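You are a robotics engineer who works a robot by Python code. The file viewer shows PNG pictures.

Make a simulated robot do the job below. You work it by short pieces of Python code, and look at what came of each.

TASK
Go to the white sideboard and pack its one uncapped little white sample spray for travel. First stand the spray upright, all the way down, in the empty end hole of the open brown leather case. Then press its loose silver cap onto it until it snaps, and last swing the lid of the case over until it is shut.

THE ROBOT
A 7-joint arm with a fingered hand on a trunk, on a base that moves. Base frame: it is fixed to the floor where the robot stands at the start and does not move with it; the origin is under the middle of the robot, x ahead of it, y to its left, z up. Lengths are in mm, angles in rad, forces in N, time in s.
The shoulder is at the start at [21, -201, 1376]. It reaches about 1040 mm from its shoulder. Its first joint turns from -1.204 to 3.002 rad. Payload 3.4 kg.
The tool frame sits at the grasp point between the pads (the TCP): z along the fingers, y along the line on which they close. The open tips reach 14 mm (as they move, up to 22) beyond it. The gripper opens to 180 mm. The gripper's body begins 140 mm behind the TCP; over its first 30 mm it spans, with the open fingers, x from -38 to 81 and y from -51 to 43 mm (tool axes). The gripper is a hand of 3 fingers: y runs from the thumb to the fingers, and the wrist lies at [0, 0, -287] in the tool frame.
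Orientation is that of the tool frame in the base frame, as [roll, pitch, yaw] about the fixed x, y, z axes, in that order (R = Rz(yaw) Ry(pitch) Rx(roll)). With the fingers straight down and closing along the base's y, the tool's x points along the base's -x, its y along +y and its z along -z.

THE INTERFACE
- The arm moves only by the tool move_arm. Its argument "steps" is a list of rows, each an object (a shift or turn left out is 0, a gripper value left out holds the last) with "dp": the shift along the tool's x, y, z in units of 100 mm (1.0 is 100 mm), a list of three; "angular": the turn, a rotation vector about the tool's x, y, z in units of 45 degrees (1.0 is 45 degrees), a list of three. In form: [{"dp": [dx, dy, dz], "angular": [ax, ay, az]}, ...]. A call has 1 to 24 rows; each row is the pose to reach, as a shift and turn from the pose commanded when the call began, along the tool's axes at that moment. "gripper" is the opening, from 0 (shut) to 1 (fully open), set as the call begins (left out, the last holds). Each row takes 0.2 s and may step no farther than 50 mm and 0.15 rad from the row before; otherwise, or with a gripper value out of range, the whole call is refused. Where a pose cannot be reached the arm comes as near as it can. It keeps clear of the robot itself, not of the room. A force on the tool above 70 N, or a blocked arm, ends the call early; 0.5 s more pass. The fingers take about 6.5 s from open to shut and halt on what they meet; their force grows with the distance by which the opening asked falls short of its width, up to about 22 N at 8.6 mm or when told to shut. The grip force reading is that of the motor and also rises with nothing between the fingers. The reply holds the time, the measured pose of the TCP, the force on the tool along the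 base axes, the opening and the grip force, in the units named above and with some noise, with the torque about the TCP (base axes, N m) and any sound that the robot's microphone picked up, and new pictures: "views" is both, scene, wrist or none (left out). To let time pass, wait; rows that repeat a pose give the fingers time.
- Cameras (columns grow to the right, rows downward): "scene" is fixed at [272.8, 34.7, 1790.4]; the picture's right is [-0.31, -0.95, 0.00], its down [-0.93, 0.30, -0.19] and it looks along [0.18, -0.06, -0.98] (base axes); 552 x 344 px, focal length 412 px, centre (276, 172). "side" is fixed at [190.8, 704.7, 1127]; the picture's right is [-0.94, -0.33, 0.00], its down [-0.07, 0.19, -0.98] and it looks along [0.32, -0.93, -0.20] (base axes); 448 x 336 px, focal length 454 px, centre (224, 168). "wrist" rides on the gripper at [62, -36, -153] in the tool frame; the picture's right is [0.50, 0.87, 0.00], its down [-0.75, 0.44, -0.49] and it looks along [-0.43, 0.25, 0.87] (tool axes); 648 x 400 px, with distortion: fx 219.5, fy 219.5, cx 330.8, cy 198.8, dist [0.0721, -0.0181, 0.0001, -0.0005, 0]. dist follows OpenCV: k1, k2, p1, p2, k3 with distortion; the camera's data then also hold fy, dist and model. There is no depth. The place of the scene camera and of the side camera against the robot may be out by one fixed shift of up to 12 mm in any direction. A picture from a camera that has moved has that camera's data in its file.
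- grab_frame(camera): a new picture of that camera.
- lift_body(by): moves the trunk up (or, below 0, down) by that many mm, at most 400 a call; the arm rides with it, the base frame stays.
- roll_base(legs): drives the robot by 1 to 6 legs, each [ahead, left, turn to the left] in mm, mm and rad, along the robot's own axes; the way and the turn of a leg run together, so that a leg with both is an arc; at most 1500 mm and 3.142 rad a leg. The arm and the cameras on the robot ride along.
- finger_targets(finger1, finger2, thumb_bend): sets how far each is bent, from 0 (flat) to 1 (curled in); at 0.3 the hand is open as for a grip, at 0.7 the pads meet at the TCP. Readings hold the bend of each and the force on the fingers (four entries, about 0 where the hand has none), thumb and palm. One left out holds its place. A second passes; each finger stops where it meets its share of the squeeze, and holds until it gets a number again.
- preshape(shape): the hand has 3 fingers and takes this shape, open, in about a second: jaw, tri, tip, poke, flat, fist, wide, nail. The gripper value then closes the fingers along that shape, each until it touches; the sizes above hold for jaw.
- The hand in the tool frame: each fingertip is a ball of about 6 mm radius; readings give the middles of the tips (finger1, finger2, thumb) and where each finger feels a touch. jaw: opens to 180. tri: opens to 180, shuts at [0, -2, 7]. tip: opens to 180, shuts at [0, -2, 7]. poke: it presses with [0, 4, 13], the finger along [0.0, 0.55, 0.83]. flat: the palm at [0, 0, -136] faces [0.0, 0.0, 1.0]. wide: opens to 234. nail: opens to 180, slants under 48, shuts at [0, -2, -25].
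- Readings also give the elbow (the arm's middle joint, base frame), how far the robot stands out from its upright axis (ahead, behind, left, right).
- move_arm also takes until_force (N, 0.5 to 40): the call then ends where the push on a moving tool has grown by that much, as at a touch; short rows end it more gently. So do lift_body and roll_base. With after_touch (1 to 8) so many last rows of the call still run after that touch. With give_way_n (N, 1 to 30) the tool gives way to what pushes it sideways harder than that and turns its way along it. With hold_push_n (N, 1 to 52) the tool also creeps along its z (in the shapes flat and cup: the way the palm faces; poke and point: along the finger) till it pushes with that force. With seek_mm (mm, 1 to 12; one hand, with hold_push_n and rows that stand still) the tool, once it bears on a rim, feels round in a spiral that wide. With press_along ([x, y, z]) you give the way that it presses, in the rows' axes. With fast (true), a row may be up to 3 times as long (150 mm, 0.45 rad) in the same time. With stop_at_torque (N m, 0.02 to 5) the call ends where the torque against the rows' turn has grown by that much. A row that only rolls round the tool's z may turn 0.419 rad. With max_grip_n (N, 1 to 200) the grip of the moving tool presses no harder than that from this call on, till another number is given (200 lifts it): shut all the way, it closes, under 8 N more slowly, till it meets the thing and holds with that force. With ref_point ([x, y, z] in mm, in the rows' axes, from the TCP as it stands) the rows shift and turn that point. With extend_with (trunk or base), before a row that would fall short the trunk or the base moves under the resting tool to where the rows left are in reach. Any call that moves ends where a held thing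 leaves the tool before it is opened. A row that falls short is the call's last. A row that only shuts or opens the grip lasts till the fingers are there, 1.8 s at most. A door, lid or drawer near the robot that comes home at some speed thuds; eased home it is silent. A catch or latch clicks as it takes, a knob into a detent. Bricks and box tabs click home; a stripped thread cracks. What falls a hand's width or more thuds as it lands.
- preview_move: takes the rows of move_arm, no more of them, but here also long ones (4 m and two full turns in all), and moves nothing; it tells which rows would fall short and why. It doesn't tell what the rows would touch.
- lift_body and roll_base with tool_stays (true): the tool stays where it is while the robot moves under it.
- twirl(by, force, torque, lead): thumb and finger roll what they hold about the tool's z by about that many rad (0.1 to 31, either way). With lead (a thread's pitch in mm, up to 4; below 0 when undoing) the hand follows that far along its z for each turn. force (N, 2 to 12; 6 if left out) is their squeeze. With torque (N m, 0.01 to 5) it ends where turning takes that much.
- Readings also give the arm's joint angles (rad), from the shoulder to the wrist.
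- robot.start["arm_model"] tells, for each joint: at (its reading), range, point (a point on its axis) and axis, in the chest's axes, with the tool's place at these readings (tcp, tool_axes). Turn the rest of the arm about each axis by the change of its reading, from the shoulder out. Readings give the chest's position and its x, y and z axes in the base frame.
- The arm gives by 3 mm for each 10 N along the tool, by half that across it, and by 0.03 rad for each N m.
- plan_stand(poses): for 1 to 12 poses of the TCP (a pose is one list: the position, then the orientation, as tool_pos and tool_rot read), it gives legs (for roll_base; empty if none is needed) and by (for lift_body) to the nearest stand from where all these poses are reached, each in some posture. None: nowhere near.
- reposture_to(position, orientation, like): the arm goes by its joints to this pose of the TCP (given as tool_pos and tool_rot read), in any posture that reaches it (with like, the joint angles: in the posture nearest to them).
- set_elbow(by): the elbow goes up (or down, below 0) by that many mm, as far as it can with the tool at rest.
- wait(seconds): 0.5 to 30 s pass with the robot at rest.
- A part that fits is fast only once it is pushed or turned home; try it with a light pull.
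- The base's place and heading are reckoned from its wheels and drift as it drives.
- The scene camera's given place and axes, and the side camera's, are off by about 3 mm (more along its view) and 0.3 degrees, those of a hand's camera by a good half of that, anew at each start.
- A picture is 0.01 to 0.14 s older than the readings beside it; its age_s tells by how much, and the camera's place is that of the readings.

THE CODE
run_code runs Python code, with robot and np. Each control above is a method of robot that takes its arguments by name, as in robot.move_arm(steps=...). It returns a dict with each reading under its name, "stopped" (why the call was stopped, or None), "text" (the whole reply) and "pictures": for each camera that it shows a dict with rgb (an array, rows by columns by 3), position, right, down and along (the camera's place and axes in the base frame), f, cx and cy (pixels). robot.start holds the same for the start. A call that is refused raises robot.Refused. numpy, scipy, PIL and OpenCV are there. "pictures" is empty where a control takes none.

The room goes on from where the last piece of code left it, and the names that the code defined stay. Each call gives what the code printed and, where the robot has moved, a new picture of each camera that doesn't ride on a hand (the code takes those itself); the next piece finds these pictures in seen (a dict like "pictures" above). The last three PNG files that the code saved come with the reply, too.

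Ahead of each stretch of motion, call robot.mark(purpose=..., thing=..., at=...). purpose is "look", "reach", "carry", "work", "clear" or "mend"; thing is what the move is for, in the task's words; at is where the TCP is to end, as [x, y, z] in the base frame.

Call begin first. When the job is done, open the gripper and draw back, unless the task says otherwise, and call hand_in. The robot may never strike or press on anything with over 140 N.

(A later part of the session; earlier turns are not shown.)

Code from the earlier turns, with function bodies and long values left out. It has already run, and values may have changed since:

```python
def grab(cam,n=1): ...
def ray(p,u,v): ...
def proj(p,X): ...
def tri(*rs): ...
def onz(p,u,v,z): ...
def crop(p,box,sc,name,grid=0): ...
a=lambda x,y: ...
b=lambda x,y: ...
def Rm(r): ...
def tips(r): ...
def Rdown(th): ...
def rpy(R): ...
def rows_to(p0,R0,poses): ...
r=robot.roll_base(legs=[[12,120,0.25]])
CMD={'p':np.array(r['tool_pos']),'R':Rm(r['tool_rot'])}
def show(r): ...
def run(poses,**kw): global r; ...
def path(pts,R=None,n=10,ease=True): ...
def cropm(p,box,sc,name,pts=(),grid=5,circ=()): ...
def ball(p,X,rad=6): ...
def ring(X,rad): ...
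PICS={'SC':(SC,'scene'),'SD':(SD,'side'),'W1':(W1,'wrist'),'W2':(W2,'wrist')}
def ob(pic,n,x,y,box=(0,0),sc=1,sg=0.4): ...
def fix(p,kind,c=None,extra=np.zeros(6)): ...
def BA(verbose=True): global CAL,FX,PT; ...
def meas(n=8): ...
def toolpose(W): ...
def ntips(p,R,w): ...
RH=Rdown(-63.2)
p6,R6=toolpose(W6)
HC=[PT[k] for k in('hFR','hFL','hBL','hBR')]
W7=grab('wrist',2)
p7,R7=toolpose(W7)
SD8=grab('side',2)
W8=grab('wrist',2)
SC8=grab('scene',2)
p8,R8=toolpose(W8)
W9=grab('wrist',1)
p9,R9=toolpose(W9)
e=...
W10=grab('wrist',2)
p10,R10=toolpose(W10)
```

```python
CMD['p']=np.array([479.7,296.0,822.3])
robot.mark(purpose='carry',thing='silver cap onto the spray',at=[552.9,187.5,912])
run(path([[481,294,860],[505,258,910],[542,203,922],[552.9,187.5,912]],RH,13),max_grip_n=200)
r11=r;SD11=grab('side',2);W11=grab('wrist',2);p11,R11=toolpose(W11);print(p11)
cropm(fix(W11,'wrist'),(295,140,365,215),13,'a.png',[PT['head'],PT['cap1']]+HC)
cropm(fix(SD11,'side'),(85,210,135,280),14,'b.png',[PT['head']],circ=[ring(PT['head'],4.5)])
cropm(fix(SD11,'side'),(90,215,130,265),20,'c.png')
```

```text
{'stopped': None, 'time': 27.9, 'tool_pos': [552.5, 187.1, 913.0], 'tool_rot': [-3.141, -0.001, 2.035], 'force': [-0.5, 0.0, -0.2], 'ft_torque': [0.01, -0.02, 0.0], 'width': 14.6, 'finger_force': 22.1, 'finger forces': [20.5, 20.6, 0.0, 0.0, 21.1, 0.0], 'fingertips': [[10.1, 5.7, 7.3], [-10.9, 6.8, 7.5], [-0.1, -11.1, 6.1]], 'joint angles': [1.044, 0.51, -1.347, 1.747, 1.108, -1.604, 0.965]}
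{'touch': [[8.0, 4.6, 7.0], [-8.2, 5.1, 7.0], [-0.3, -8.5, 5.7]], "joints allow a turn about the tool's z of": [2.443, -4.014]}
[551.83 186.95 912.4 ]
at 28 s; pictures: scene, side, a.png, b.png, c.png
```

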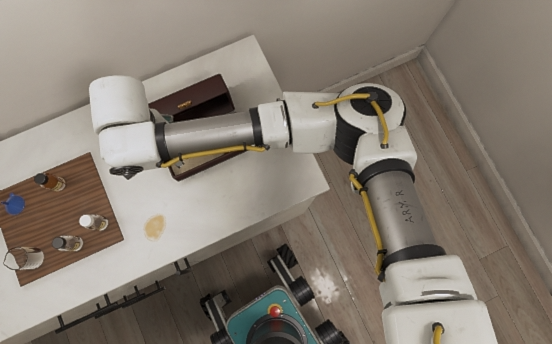

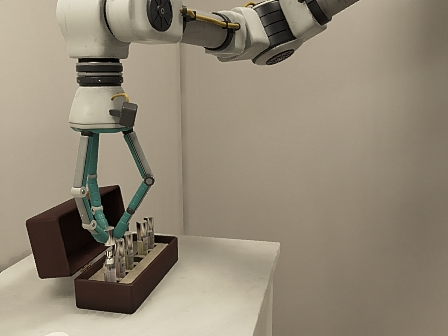

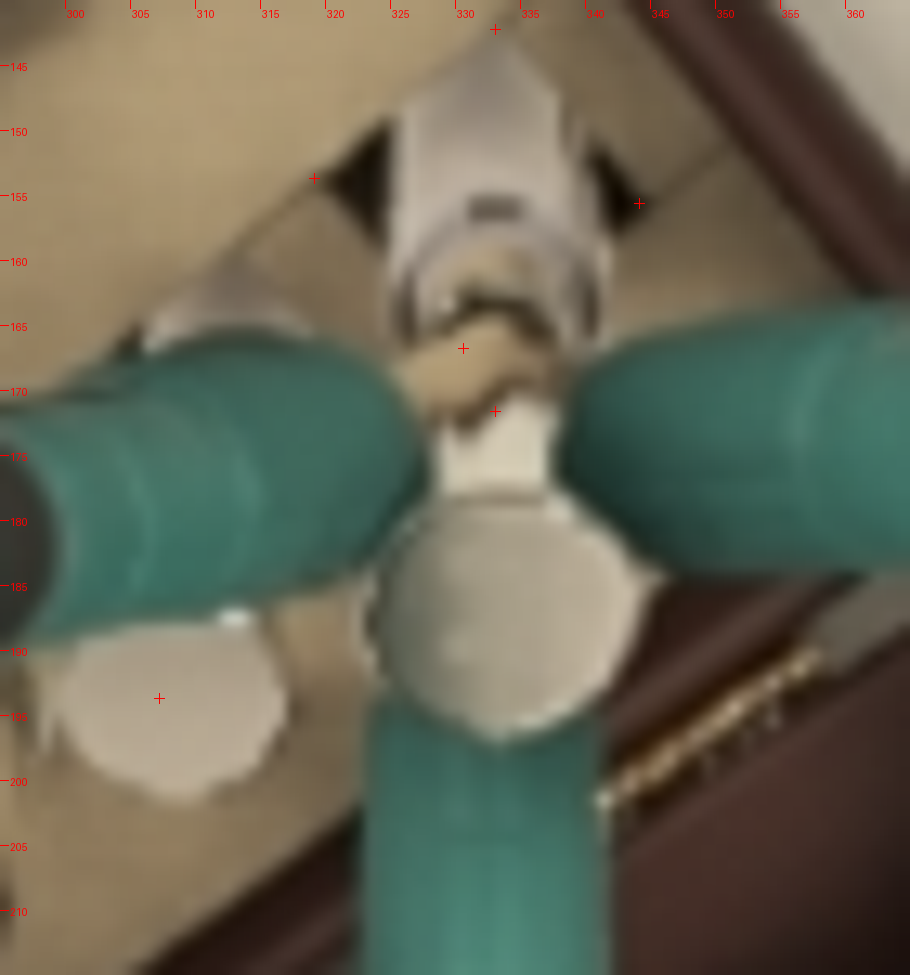

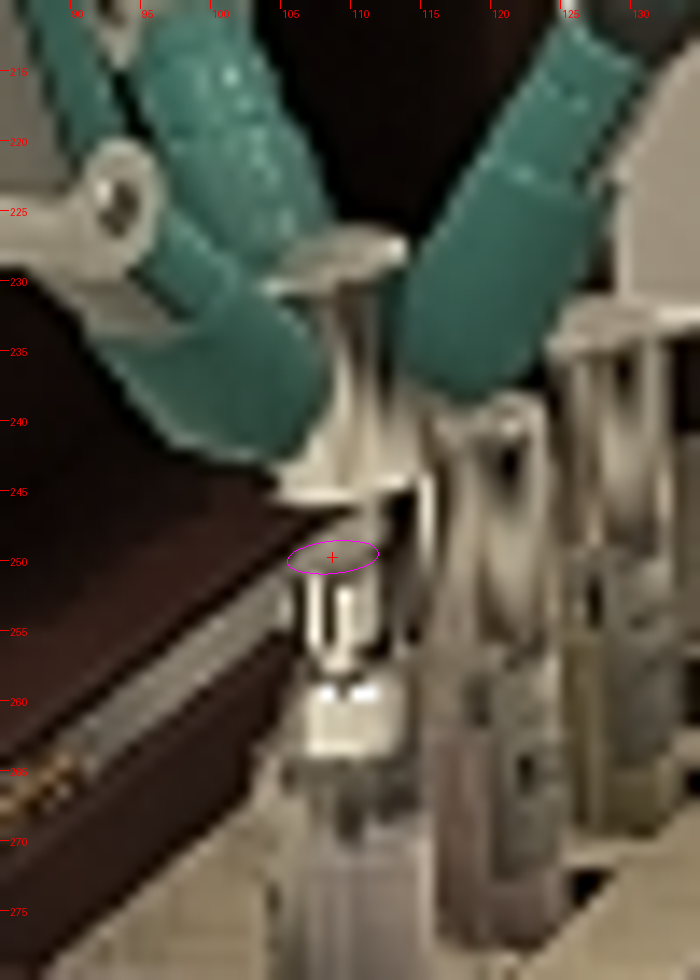

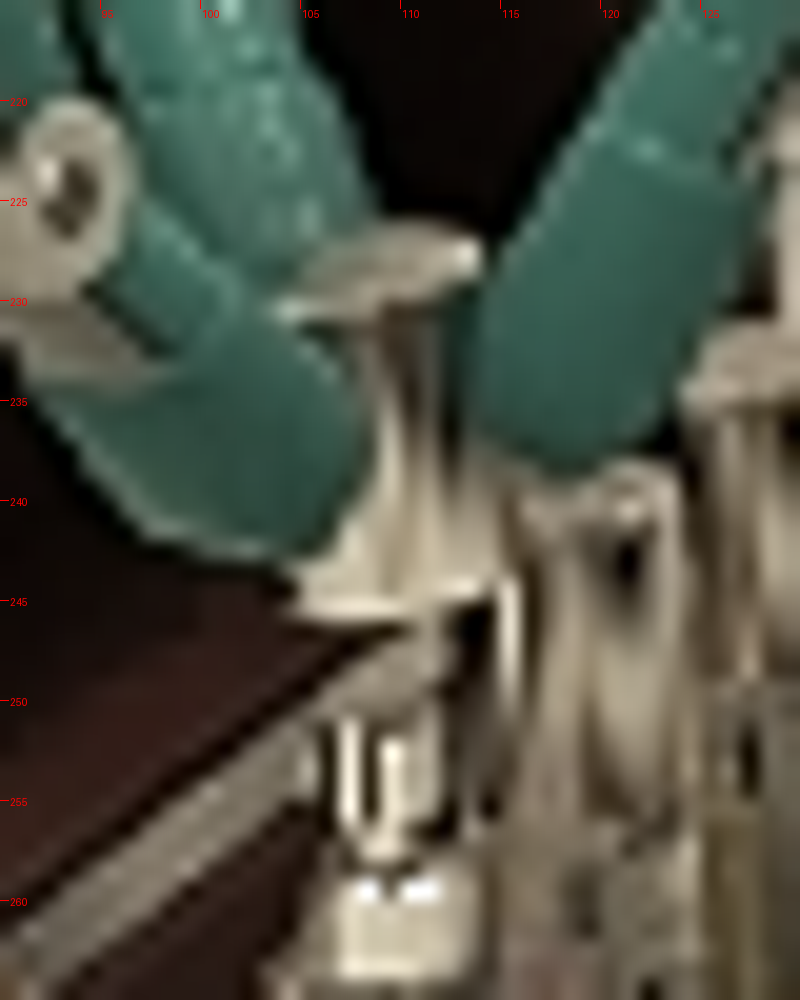

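```python
PICS['W11']=(W11,'wrist')
for n,q in [('hFR',(319,182)),('hBL',(644,208)),('cap1',(172,702)),('ctop',(503,614))]: ob('W11',n,*q,(295,140),13,.3)
ob('SD','ctop',376,272,(90,215),20,.3)
BA()
w=FX['W11'];sd=fix(SD11,'side')
def ring3(c,ax,rad):
    ax=ax/np.linalg.norm(ax);e1=np.cross(ax,[1,0,0]);e1/=np.linalg.norm(e1);e2=np.cross(ax,e1)
    return [c+rad*(np.cos(t)*e1+np.sin(t)*e2) for t in np.linspace(0,6.283,30)]
ax=np.array([0,0,1.]);ct=PT['ctop']
cs=[ring3(ct,ax,7.9),ring3(ct-24*ax,ax,7.9)]
cropm(w,(315,152,352,200),22,'a.png',circ=cs);cropm(sd,(98,222,122,262),28,'b.png',circ=cs+[ring(PT['head'],4.5)])
cropm(w,(315,152,352,200),22,'c.png')
```

```text
cal [ 2.46 -1.61 -2.6 ] [1.52 0.75 0.16] [ 2.47 -0.21  2.58] [-1.87  0.33 -0.75] [ 0.29 -3.03  9.69] [-2.16 -2.19 -6.45] [0.32 3.75 5.06] -0.33719875595776494
BLrim [589.21 217.05 849.99] [1.58 1.18 1.5 ]
FLbot [505.62 206.5  807.72] [1.09 0.92 1.66]
FLrim [504.25 206.35 850.46] [1.09 0.83 1.51]
FRrim [527.02  15.15 849.52] [1.64 2.19 2.03]
b1 [416.34 374.18 786.24] [1.96 5.02 9.71]
b2 [642.19 389.19 810.05] [1.78 1.45 2.32]
cap [478.7  296.25 829.06] [0.66 0.55 1.22]
cap1 [554.78 157.77 891.17] [0.49 0.49 0.87]
cap2 [558.12 128.74 891.35] [0.58 0.54 0.83]
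cap4 [565.24  70.06 890.77] [0.59 0.63 0.85]
cap5 [568.59  40.12 890.21] [0.62 0.68 0.86]
ctop [550.11 188.19 918.62] [0.59 0.57 0.87]
foot5 [551.48 184.83 848.46] [0.8  0.8  1.36]
hBL [560.3  198.1  836.24] [0.61 0.42 1.12]
hBR [562.21 178.7  836.7 ] [0.86 0.51 1.12]
hFL [541.09 195.97 836.31] [0.65 0.43 1.14]
hFR [543.21 176.41 836.35] [0.52 0.43 0.95]
head [550.82 188.27 887.05] [0.63 0.61 1.13]
lipL [608.42 218.41 939.1 ] [1.84 1.71 1.53]
lipR [630.93  27.72 939.38] [1.75 1.99 1.91]
ssh [434.77 200.77 861.01] [0.52 0.46 0.86]
stop [436.06 199.74 878.77] [0.49 0.43 0.81]
tc [ 375.45 -138.76  800.6 ] [0.77 1.07 1.13]
tc2 [824.32 -84.95 793.29] [4.35 1.62 6.88]
top5 [551.25 185.24 926.92] [0.64 0.57 0.97]
topL [656.66 225.28 930.91] [1.92 1.72 1.64]
[('SD', 'ssh', array([2.24, 0.19])), ('SC', 'b1', array([-2.54, -0.58])), ('SC', 'cap', array([-2.09, -0.09])), ('W2', array([409.04, 183.26, 929.28]), array([0.88, 1.99])), ('SD', 'hFR', array([-1.81, -0.56])), ('W3', 'b1', array([-2.43,  0.1 ])), ('W3', array([454.21, 194.86, 857.43]), array([ 0.34, -2.09])), ('W7', 'head', array([-1.94, -0.14])), ('SD', 'ctop', array([-2.04, -0.32]))]
at 28 s; pictures: a.png, b.png, c.png
```

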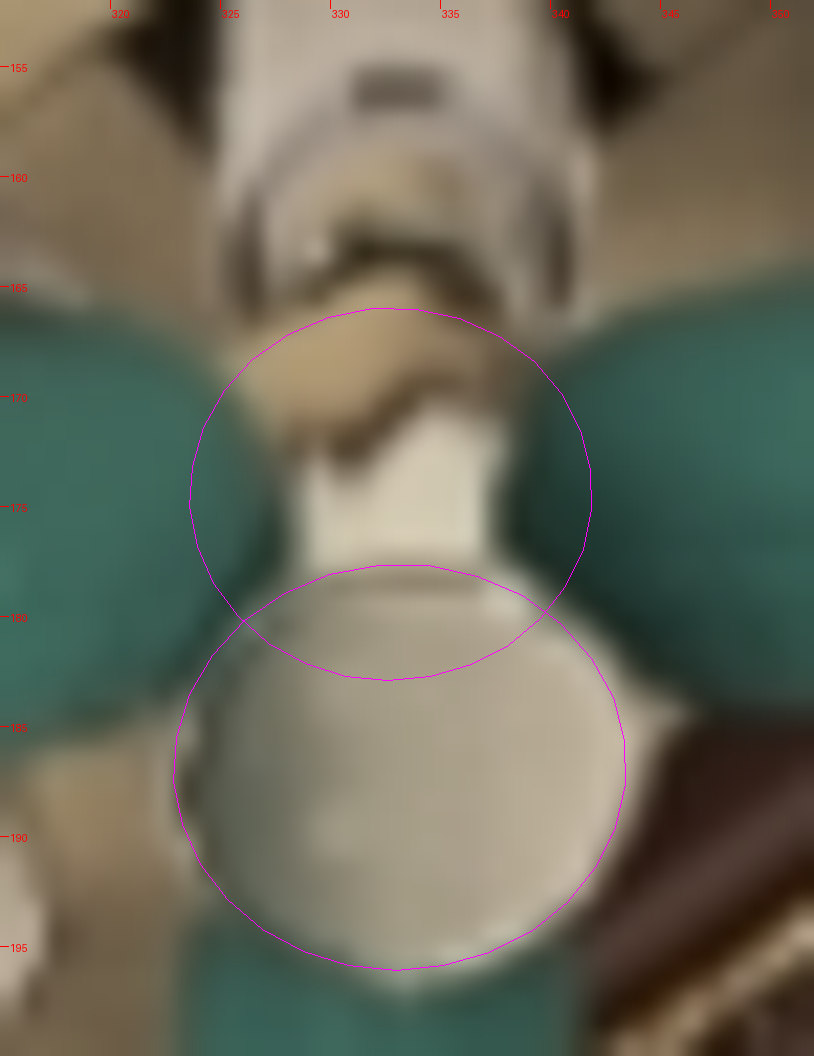

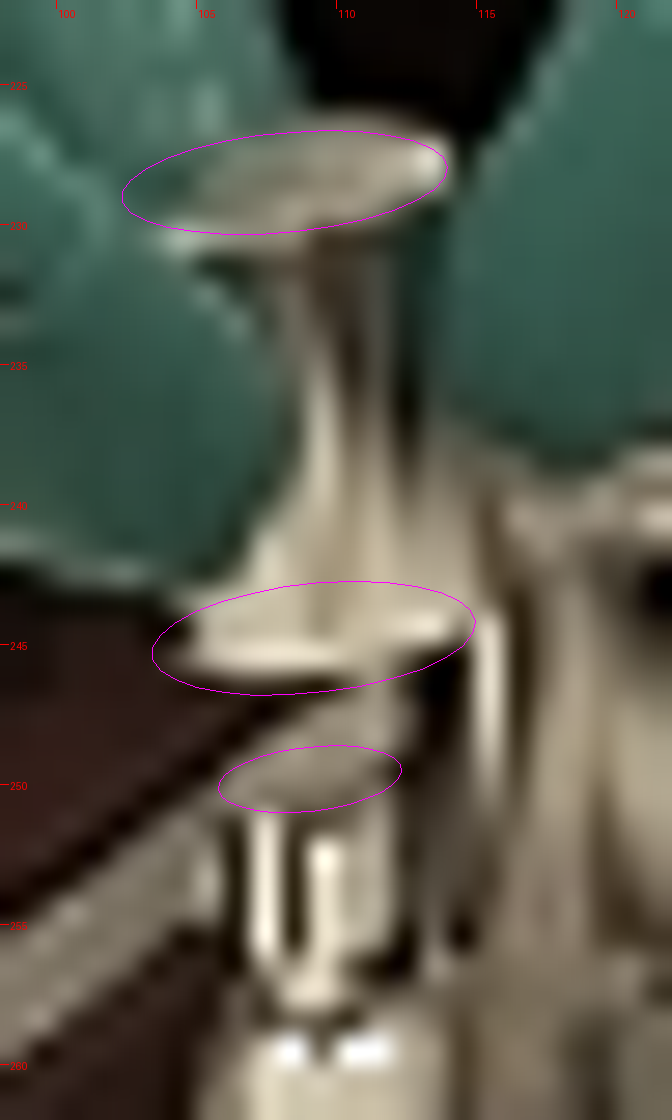

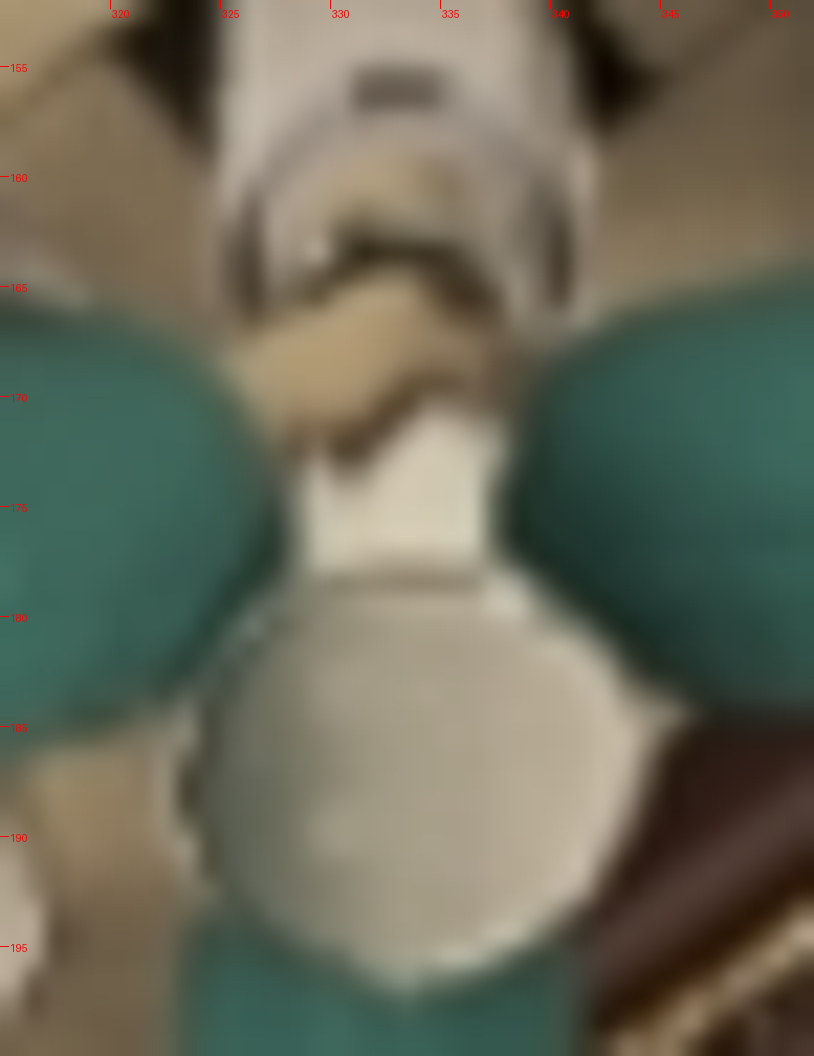

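```python
x,y=CMD['p'][0]+1.0,CMD['p'][1]+0.3
robot.mark(purpose='work',thing='press the silver cap onto the spray',at=[x,y,884.5])
run([(np.array([x,y,z]),RH) for z in (910,906,902,898,895,892,890,888,886.5,885,883.5,882,880.5)],until_force=7)
print(r['text'])
r12=r;SD12=grab('side',2);W12=grab('wrist',2);p12,R12=toolpose(W12);print(p12)
cropm(fix(W12,'wrist'),(290,145,365,220),12,'a.png')
cropm(fix(SD12,'side'),(85,220,135,290),14,'b.png',circ=[ring(np.r_[PT['head'][:2],PT['cap1'][2]],7.9)])
```

```text
{'stopped': "stopped in row 11: the force on the tool changed by as much as was asked; the commanded pose now lies on the row's line, as far along as the tool got", 'time': 30.7, 'tool_pos': [555.4, 186.7, 892.1], 'tool_rot': [3.137, -0.003, 2.035], 'force': [0.6, -0.2, 1.6], 'ft_torque': [-0.01, 0.01, 0.01], 'width': 15.6, 'finger_force': 22.1, 'finger forces': [21.8, 21.8, 0.0, 0.0, 21.2, 0.1], 'fingertips': [[10.1, 5.7, 7.3], [-10.9, 6.8, 7.5], [-0.1, -11.1, 6.1]], 'joint angles': [1.018, 0.499, -1.358, 1.71, 1.079, -1.566, 0.944]}
{'touch': [[6.0, 3.9, 6.5], [-7.9, 4.1, 7.3], [-0.5, -7.2, 6.3]], "joints allow a turn about the tool's z of": [2.618, -4.014], 'stopped in row 11': "the force on the tool changed by as much as was asked; the commanded pose now lies on the row's line, as far along as the tool got"}
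time: 30.7
tool_pos: [555.4, 186.7, 892.1]
tool_rot: [3.137, -0.003, 2.035]
force: [0.6, -0.2, 1.6]
ft_torque: [-0.01, 0.01, 0.01]
width: 15.6
finger_force: 22.1
shape: jaw
bend: [0.68, 0.68, 0.66]
finger forces: [21.8, 21.8, 0.0, 0.0, 21.2, 0.1]
fingertips: [[10.1, 5.7, 7.3], [-10.9, 6.8, 7.5], [-0.1, -11.1, 6.1]]
touch: [[6.0, 3.9, 6.5], [-7.9, 4.1, 7.3], [-0.5, -7.2, 6.3]]
joint angles: [1.018, 0.499, -1.358, 1.71, 1.079, -1.566, 0.944]
elbow: [399.2, -145.0, 1195.7]
joints allow a turn about the tool's z of: [2.618, -4.014]
trunk travel left (down, up): [-482.0, 60.0]
robot x, y, heading: [-4.2, 121.3, 0.253]
stands out: [607.0, 289.0, 260.0, 436.0]
chest position: [2.3, 116.8, 1376.5]
chest axes: [[0.9688, 0.2479, -0.0047], [-0.2479, 0.9688, 0.0031], [0.0053, -0.0019, 1.0]]
stopped in row 11: the force on the tool changed by as much as was asked; the commanded pose now lies on the row's line, as far along as the tool got
[554.4  187.31 891.54]
at 31 s; pictures: scene, side, a.png, b.png
```

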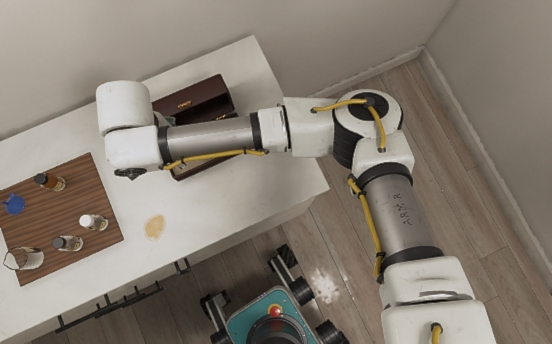

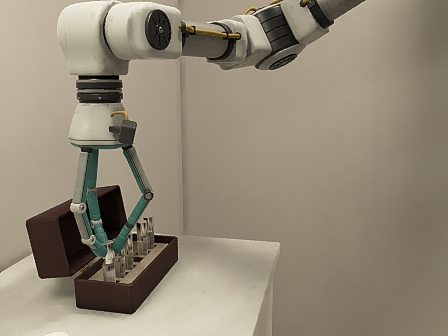

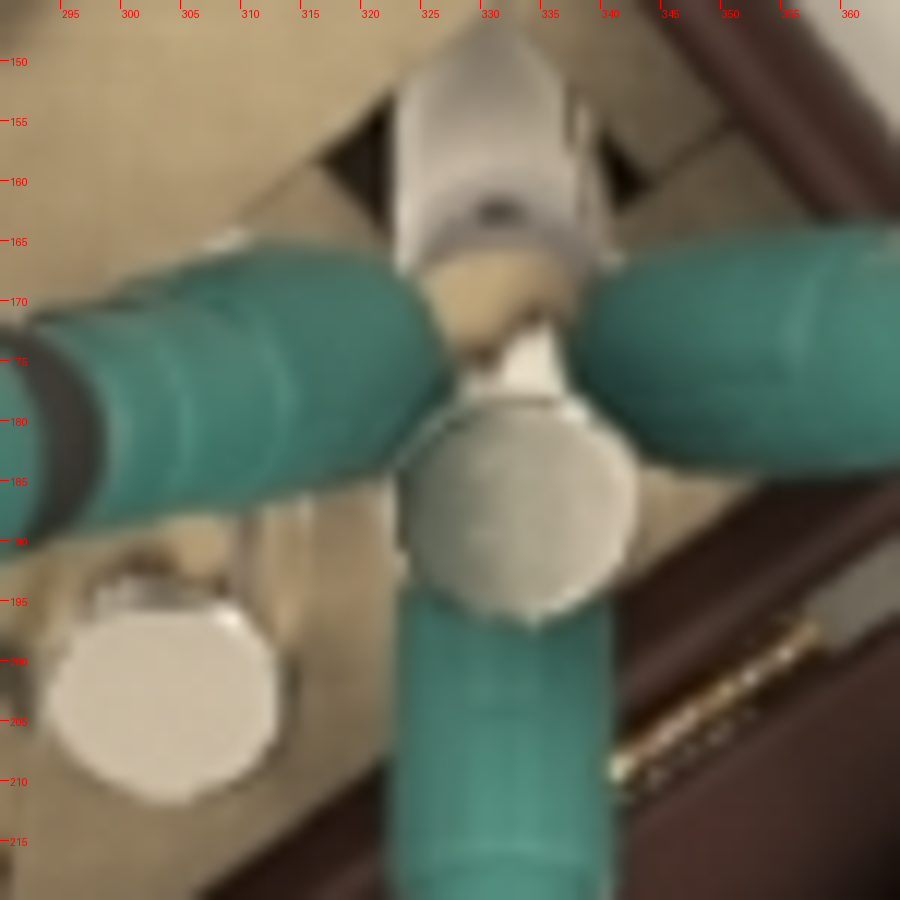

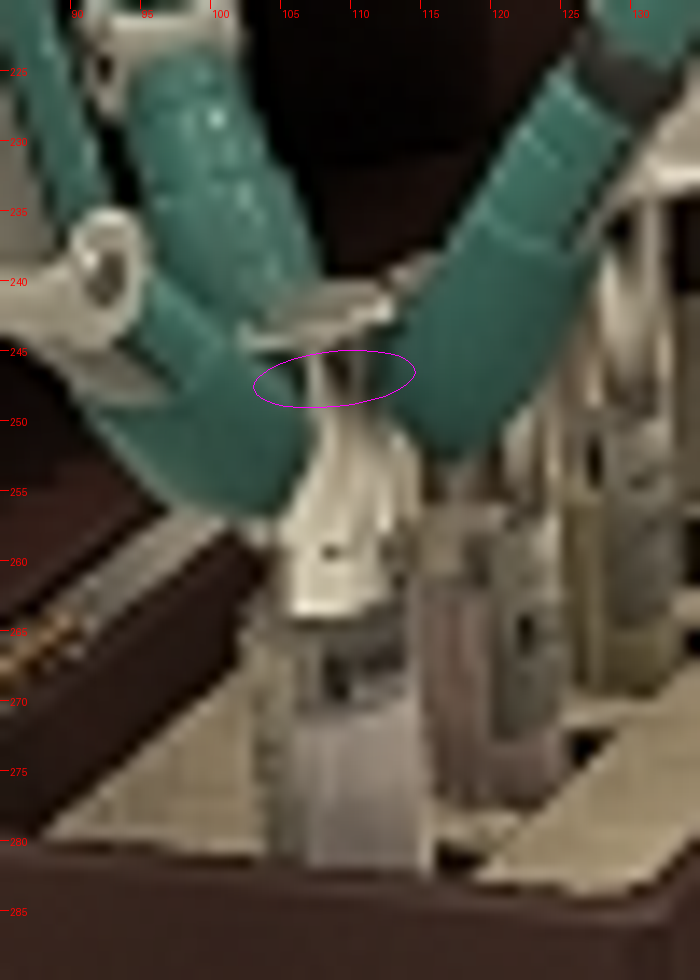

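```python
CMD['p']=np.array([554.5,187.2,891.8]);CMD['R']=RH
robot.mark(purpose='work',thing='press the silver cap until it snaps',at=[554.2,187.1,885])
run([(np.array([554.2,187.1,z]),RH) for z in np.arange(890,875,-1.5)],until_force=28)
print(r['text'])
r13=r;SD13=grab('side',2);W13=grab('wrist',2);p13,R13=toolpose(W13);print(p13)
cropm(fix(W13,'wrist'),(290,145,365,220),12,'a.png')
cropm(fix(SD13,'side'),(85,220,135,290),14,'b.png',circ=[ring(np.r_[PT['head'][:2],PT['cap1'][2]],7.9)])
```

```text
{'stopped': None, 'time': 33.0, 'tool_pos': [554.9, 188.3, 888.5], 'tool_rot': [3.129, -0.003, 2.034], 'force': [-1.0, -1.1, 23.6], 'ft_torque': [0.02, 0.01, 0.0], 'width': 16.2, 'finger_force': 22.5, 'finger forces': [25.6, 24.1, 0.1, 0.0, 25.3, 0.1], 'fingertips': [[9.7, 4.1, 5.5], [-10.1, 5.0, 6.7], [1.2, -11.8, 6.0]], 'joint angles': [1.011, 0.496, -1.36, 1.696, 1.066, -1.553, 0.937]}
{'touch': [[7.3, 2.7, 5.8], [-7.2, 3.7, 5.2], [-0.2, -9.3, 5.7]], "joints allow a turn about the tool's z of": [3.142, -4.014]}
time: 33.0
tool_pos: [554.9, 188.3, 888.5]
tool_rot: [3.129, -0.003, 2.034]
force: [-1.0, -1.1, 23.6]
ft_torque: [0.02, 0.01, 0.0]
width: 16.2
finger_force: 22.5
shape: jaw
bend: [0.69, 0.68, 0.66]
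finger forces: [25.6, 24.1, 0.1, 0.0, 25.3, 0.1]
fingertips: [[9.7, 4.1, 5.5], [-10.1, 5.0, 6.7], [1.2, -11.8, 6.0]]
touch: [[7.3, 2.7, 5.8], [-7.2, 3.7, 5.2], [-0.2, -9.3, 5.7]]
joint angles: [1.011, 0.496, -1.36, 1.696, 1.066, -1.553, 0.937]
elbow: [398.7, -147.1, 1193.6]
joints allow a turn about the tool's z of: [3.142, -4.014]
trunk travel left (down, up): [-482.0, 60.0]
robot x, y, heading: [-4.1, 121.4, 0.253]
stands out: [607.0, 289.0, 260.0, 434.0]
chest position: [-1.1, 116.2, 1375.9]
chest axes: [[0.9688, 0.2479, -0.0019], [-0.2479, 0.9688, 0.0031], [0.0026, -0.0025, 1.0]]
[555.88 188.94 888.57]
at 33 s; pictures: scene, side, a.png, b.png
```

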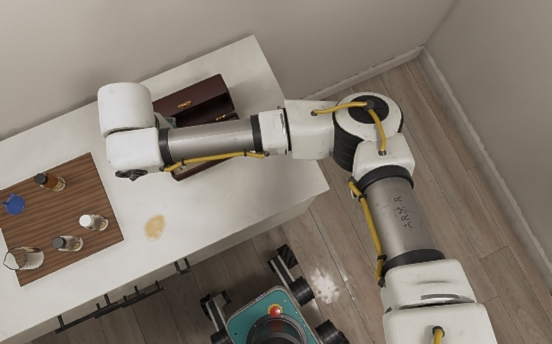

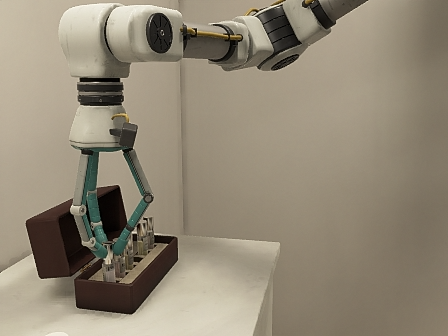

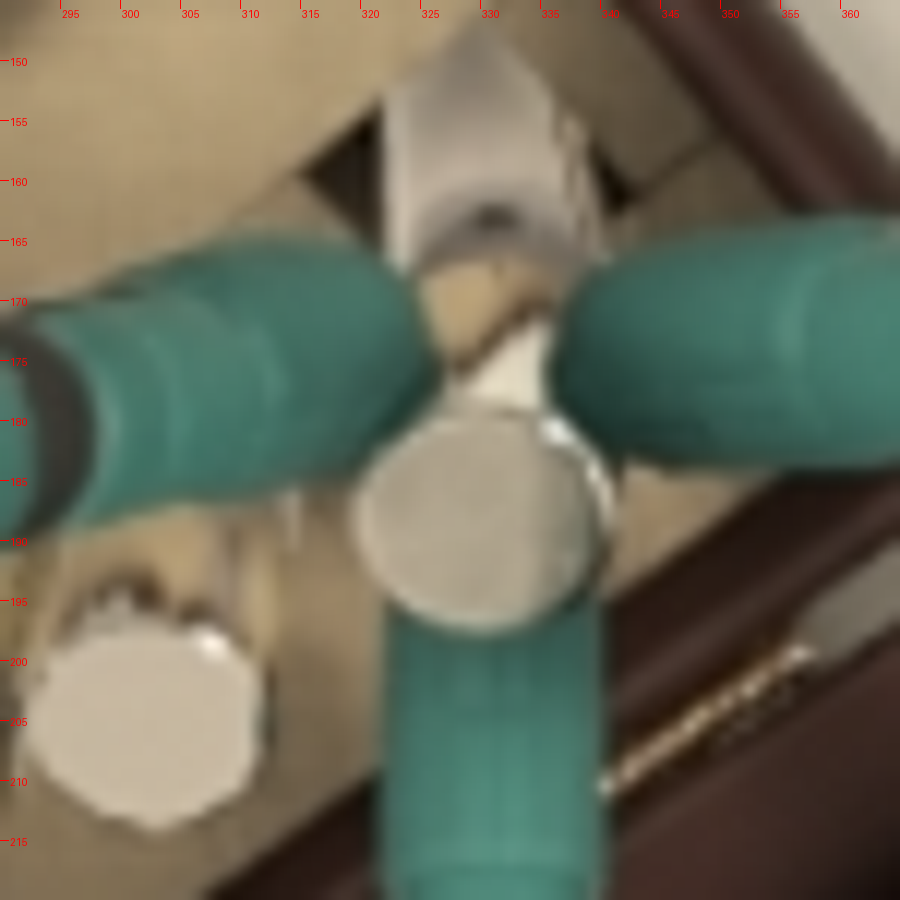

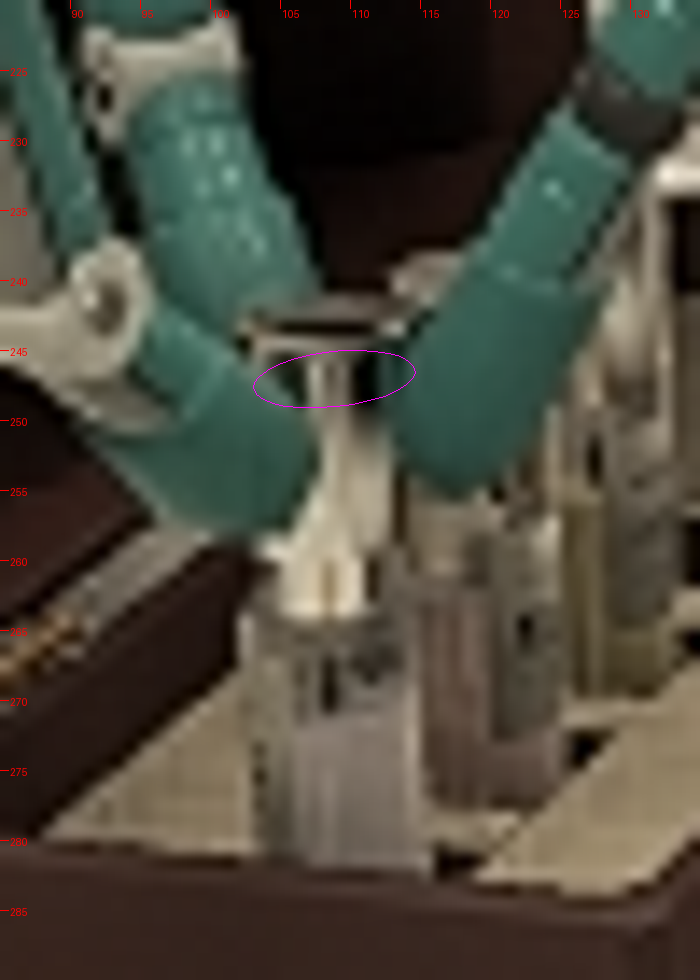

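```python
c=CMD['p'].copy()
robot.mark(purpose='work',thing='press the silver cap until it snaps',at=[554.2,187.5,883])
run([(c+np.array([-0.8,-0.8,-9.5])*k/7,RH) for k in range(1,8)],until_force=18)
print(r['text'])
r14=r;SD14=grab('side',2);W14=grab('wrist',2);p14,R14=toolpose(W14);print(p14)
cropm(fix(W14,'wrist'),(290,145,365,220),12,'a.png')
cropm(fix(SD14,'side'),(85,220,135,290),14,'b.png',circ=[ring(np.r_[PT['head'][:2],PT['cap1'][2]],7.9)])
```

```text
{'stopped': None, 'time': 34.9, 'tool_pos': [553.4, 187.7, 877.1], 'tool_rot': [3.131, -0.003, 2.039], 'force': [0.3, -0.4, 21.7], 'ft_torque': [-0.06, 0.01, 0.0], 'width': 16.1, 'finger_force': 22.4, 'finger forces': [23.7, 24.3, 0.0, 0.1, 24.2, 0.0], 'fingertips': [[9.8, 6.4, 6.2], [-10.3, 6.2, 6.0], [0.1, -11.2, 6.1]], 'joint angles': [0.997, 0.492, -1.367, 1.686, 1.052, -1.539, 0.934]}
{'touch': [[7.3, 4.0, 6.2], [-6.9, 3.7, 6.3], [0.5, -8.3, 5.7]], "joints allow a turn about the tool's z of": [3.142, -4.014], 'heard': 'snap'}
time: 34.9
tool_pos: [553.4, 187.7, 877.1]
tool_rot: [3.131, -0.003, 2.039]
force: [0.3, -0.4, 21.7]
ft_torque: [-0.06, 0.01, 0.0]
width: 16.1
finger_force: 22.4
shape: jaw
bend: [0.68, 0.68, 0.66]
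finger forces: [23.7, 24.3, 0.0, 0.1, 24.2, 0.0]
fingertips: [[9.8, 6.4, 6.2], [-10.3, 6.2, 6.0], [0.1, -11.2, 6.1]]
touch: [[7.3, 4.0, 6.2], [-6.9, 3.7, 6.3], [0.5, -8.3, 5.7]]
joint angles: [0.997, 0.492, -1.367, 1.686, 1.052, -1.539, 0.934]
elbow: [395.9, -144.5, 1189.1]
joints allow a turn about the tool's z of: [3.142, -4.014]
trunk travel left (down, up): [-482.0, 60.0]
robot x, y, heading: [-4.0, 121.3, 0.253]
stands out: [605.0, 289.0, 260.0, 433.0]
chest position: [-0.6, 116.6, 1375.9]
chest axes: [[0.9688, 0.2479, -0.0023], [-0.2479, 0.9688, 0.0029], [0.0029, -0.0022, 1.0]]
heard: snap
[553.2  187.85 877.32]
at 35 s; pictures: scene, side, a.png, b.png
```

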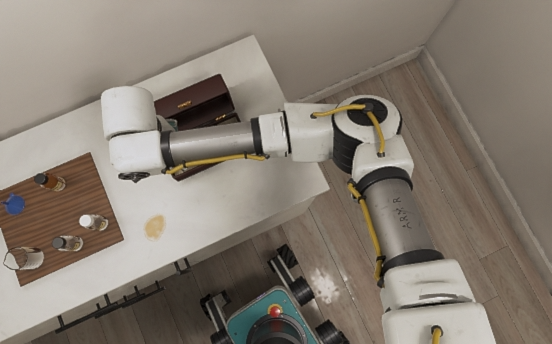

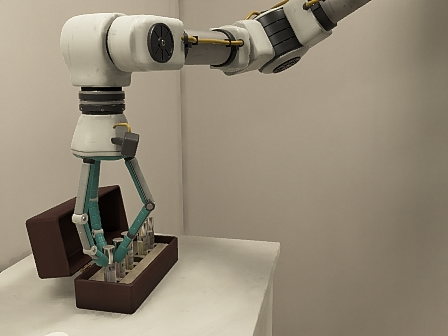

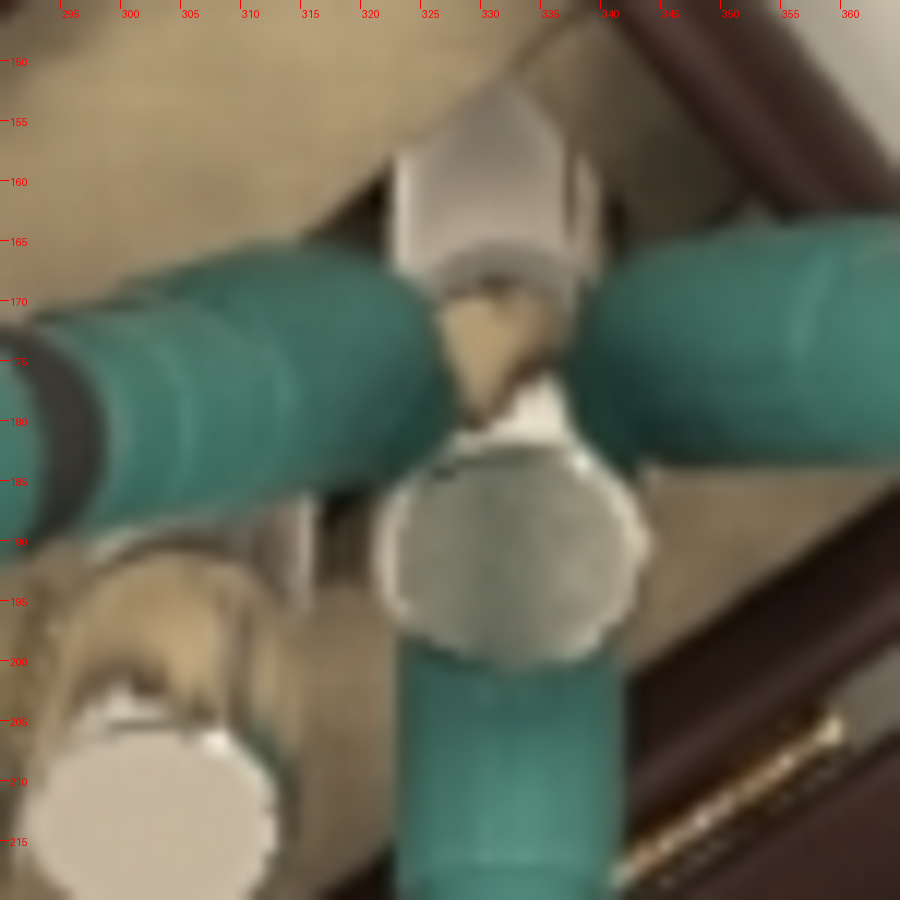

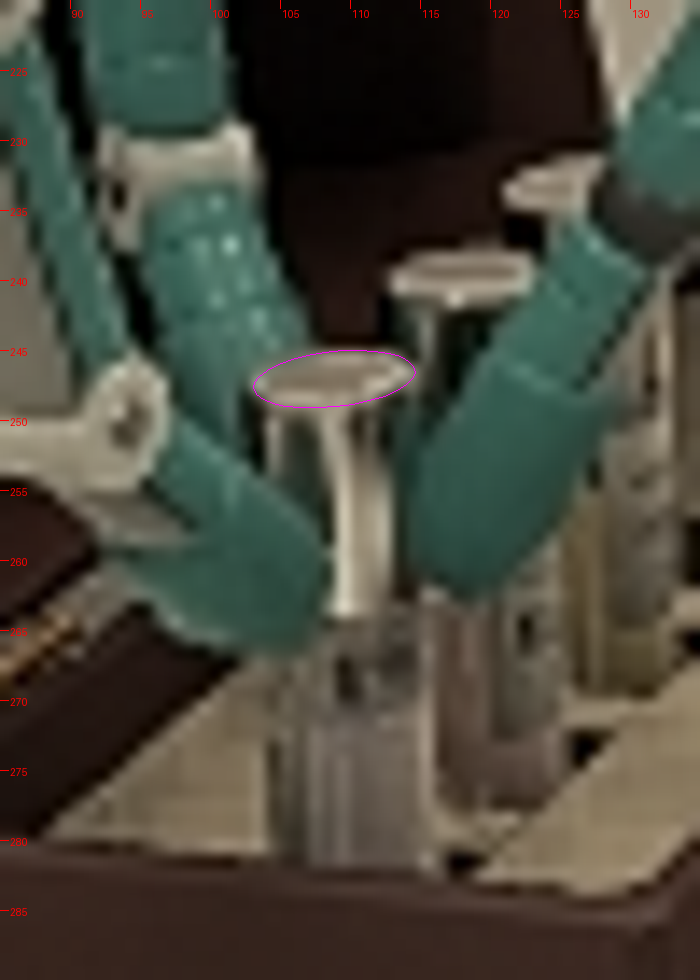

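```python
RL=Rdown(-23.2)
c=CMD['p'].copy()
robot.mark(purpose='clear',thing='silver cap',at=[553.4,187,915])
run([(c+[0,0,dz],RH) for dz in (5,10,12)])
c=CMD['p'].copy()
run([(c+[0,0,dz],RH) for dz in (0,0,4,18,38)],gripper=0.18)
W15=grab('wrist',1)
if r['stopped'] is None and r['width']>26:
    ps=path([[560,180,950],[600,148,972],[633,121,965]],RL,11)
    print(robot.preview_move(steps=rows_to(CMD['p'],CMD['R'],ps))['text'])
    robot.mark(purpose='reach',thing='lid of the brown leather case',at=[633,121,965])
    run(ps,gripper=0.52)
r16=r;SD16=grab('side',2);W16=grab('wrist',2);p16,R16=toolpose(W16);print(p16)
cropm(fix(W15,'wrist'),(200,90,460,380),4,'a.png',grid=20)
cropm(fix(SD16,'side'),(15,150,195,320),6,'b.png',grid=10)
cropm(fix(W16,'wrist'),(170,20,490,240),4,'c.png',PT.values(),grid=20)
```

```text
{'stopped': None, 'time': 35.8, 'tool_pos': [553.0, 186.4, 878.5], 'tool_rot': [3.136, 0.002, 2.034], 'force': [0.1, 0.0, 3.5], 'ft_torque': [0.01, -0.03, 0.02], 'width': 15.7, 'finger_force': 22.2, 'finger forces': [22.5, 22.6, 0.0, 0.0, 22.0, 0.0], 'fingertips': [[9.8, 6.4, 6.2], [-10.3, 6.2, 6.0], [0.1, -11.2, 6.1]], 'joint angles': [0.997, 0.499, -1.363, 1.7, 1.058, -1.55, 0.939]}
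{'touch': [[7.7, 3.6, 6.0], [-6.8, 5.0, 6.5], [0.4, -7.5, 5.6]], "joints allow a turn about the tool's z of": [3.142, -4.014]}
{'stopped': None, 'time': 38.3, 'tool_pos': [550.5, 185.4, 916.0], 'tool_rot': [3.137, 0.0, 2.034], 'force': [-0.4, 0.4, -0.1], 'ft_torque': [0.01, 0.0, -0.01], 'width': 32.2, 'finger_force': 0.0, 'finger forces': [0.0, 0.0, 0.0, 0.0, 0.0, 0.0], 'fingertips': [[20.3, 11.0, 6.8], [-19.5, 11.7, 7.0], [-0.7, -22.9, 8.3]], 'joint angles': [1.031, 0.515, -1.328, 1.761, 1.1, -1.616, 0.965]}
{"joints allow a turn about the tool's z of": [2.443, -4.014]}
every row is in reach
fingertips at the last pose, as now bent (base frame): [[618.0, 139.0, 957.0], [653.0, 123.0, 957.0], [622.0, 99.0, 956.0]]
{'stopped': None, 'time': 40.9, 'tool_pos': [631.5, 120.0, 963.1], 'tool_rot': [3.139, 0.003, 2.736], 'force': [0.3, -0.5, -0.2], 'ft_torque': [0.04, 0.02, 0.04], 'width': 93.0, 'finger_force': 0.0, 'finger forces': [0.0, 0.0, 0.0, 0.0, 0.1, 0.0], 'fingertips': [[46.4, 26.4, 7.2], [-46.5, 25.8, 6.9], [0.5, -53.3, 8.0]], 'joint angles': [1.182, 0.609, -1.337, 1.634, 1.244, -1.59, 0.068]}
{"joints allow a turn about the tool's z of": [3.142, -2.967]}
[630.73 120.12 964.67]
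at 41 s; pictures: scene, side, a.png, b.png, c.png
```

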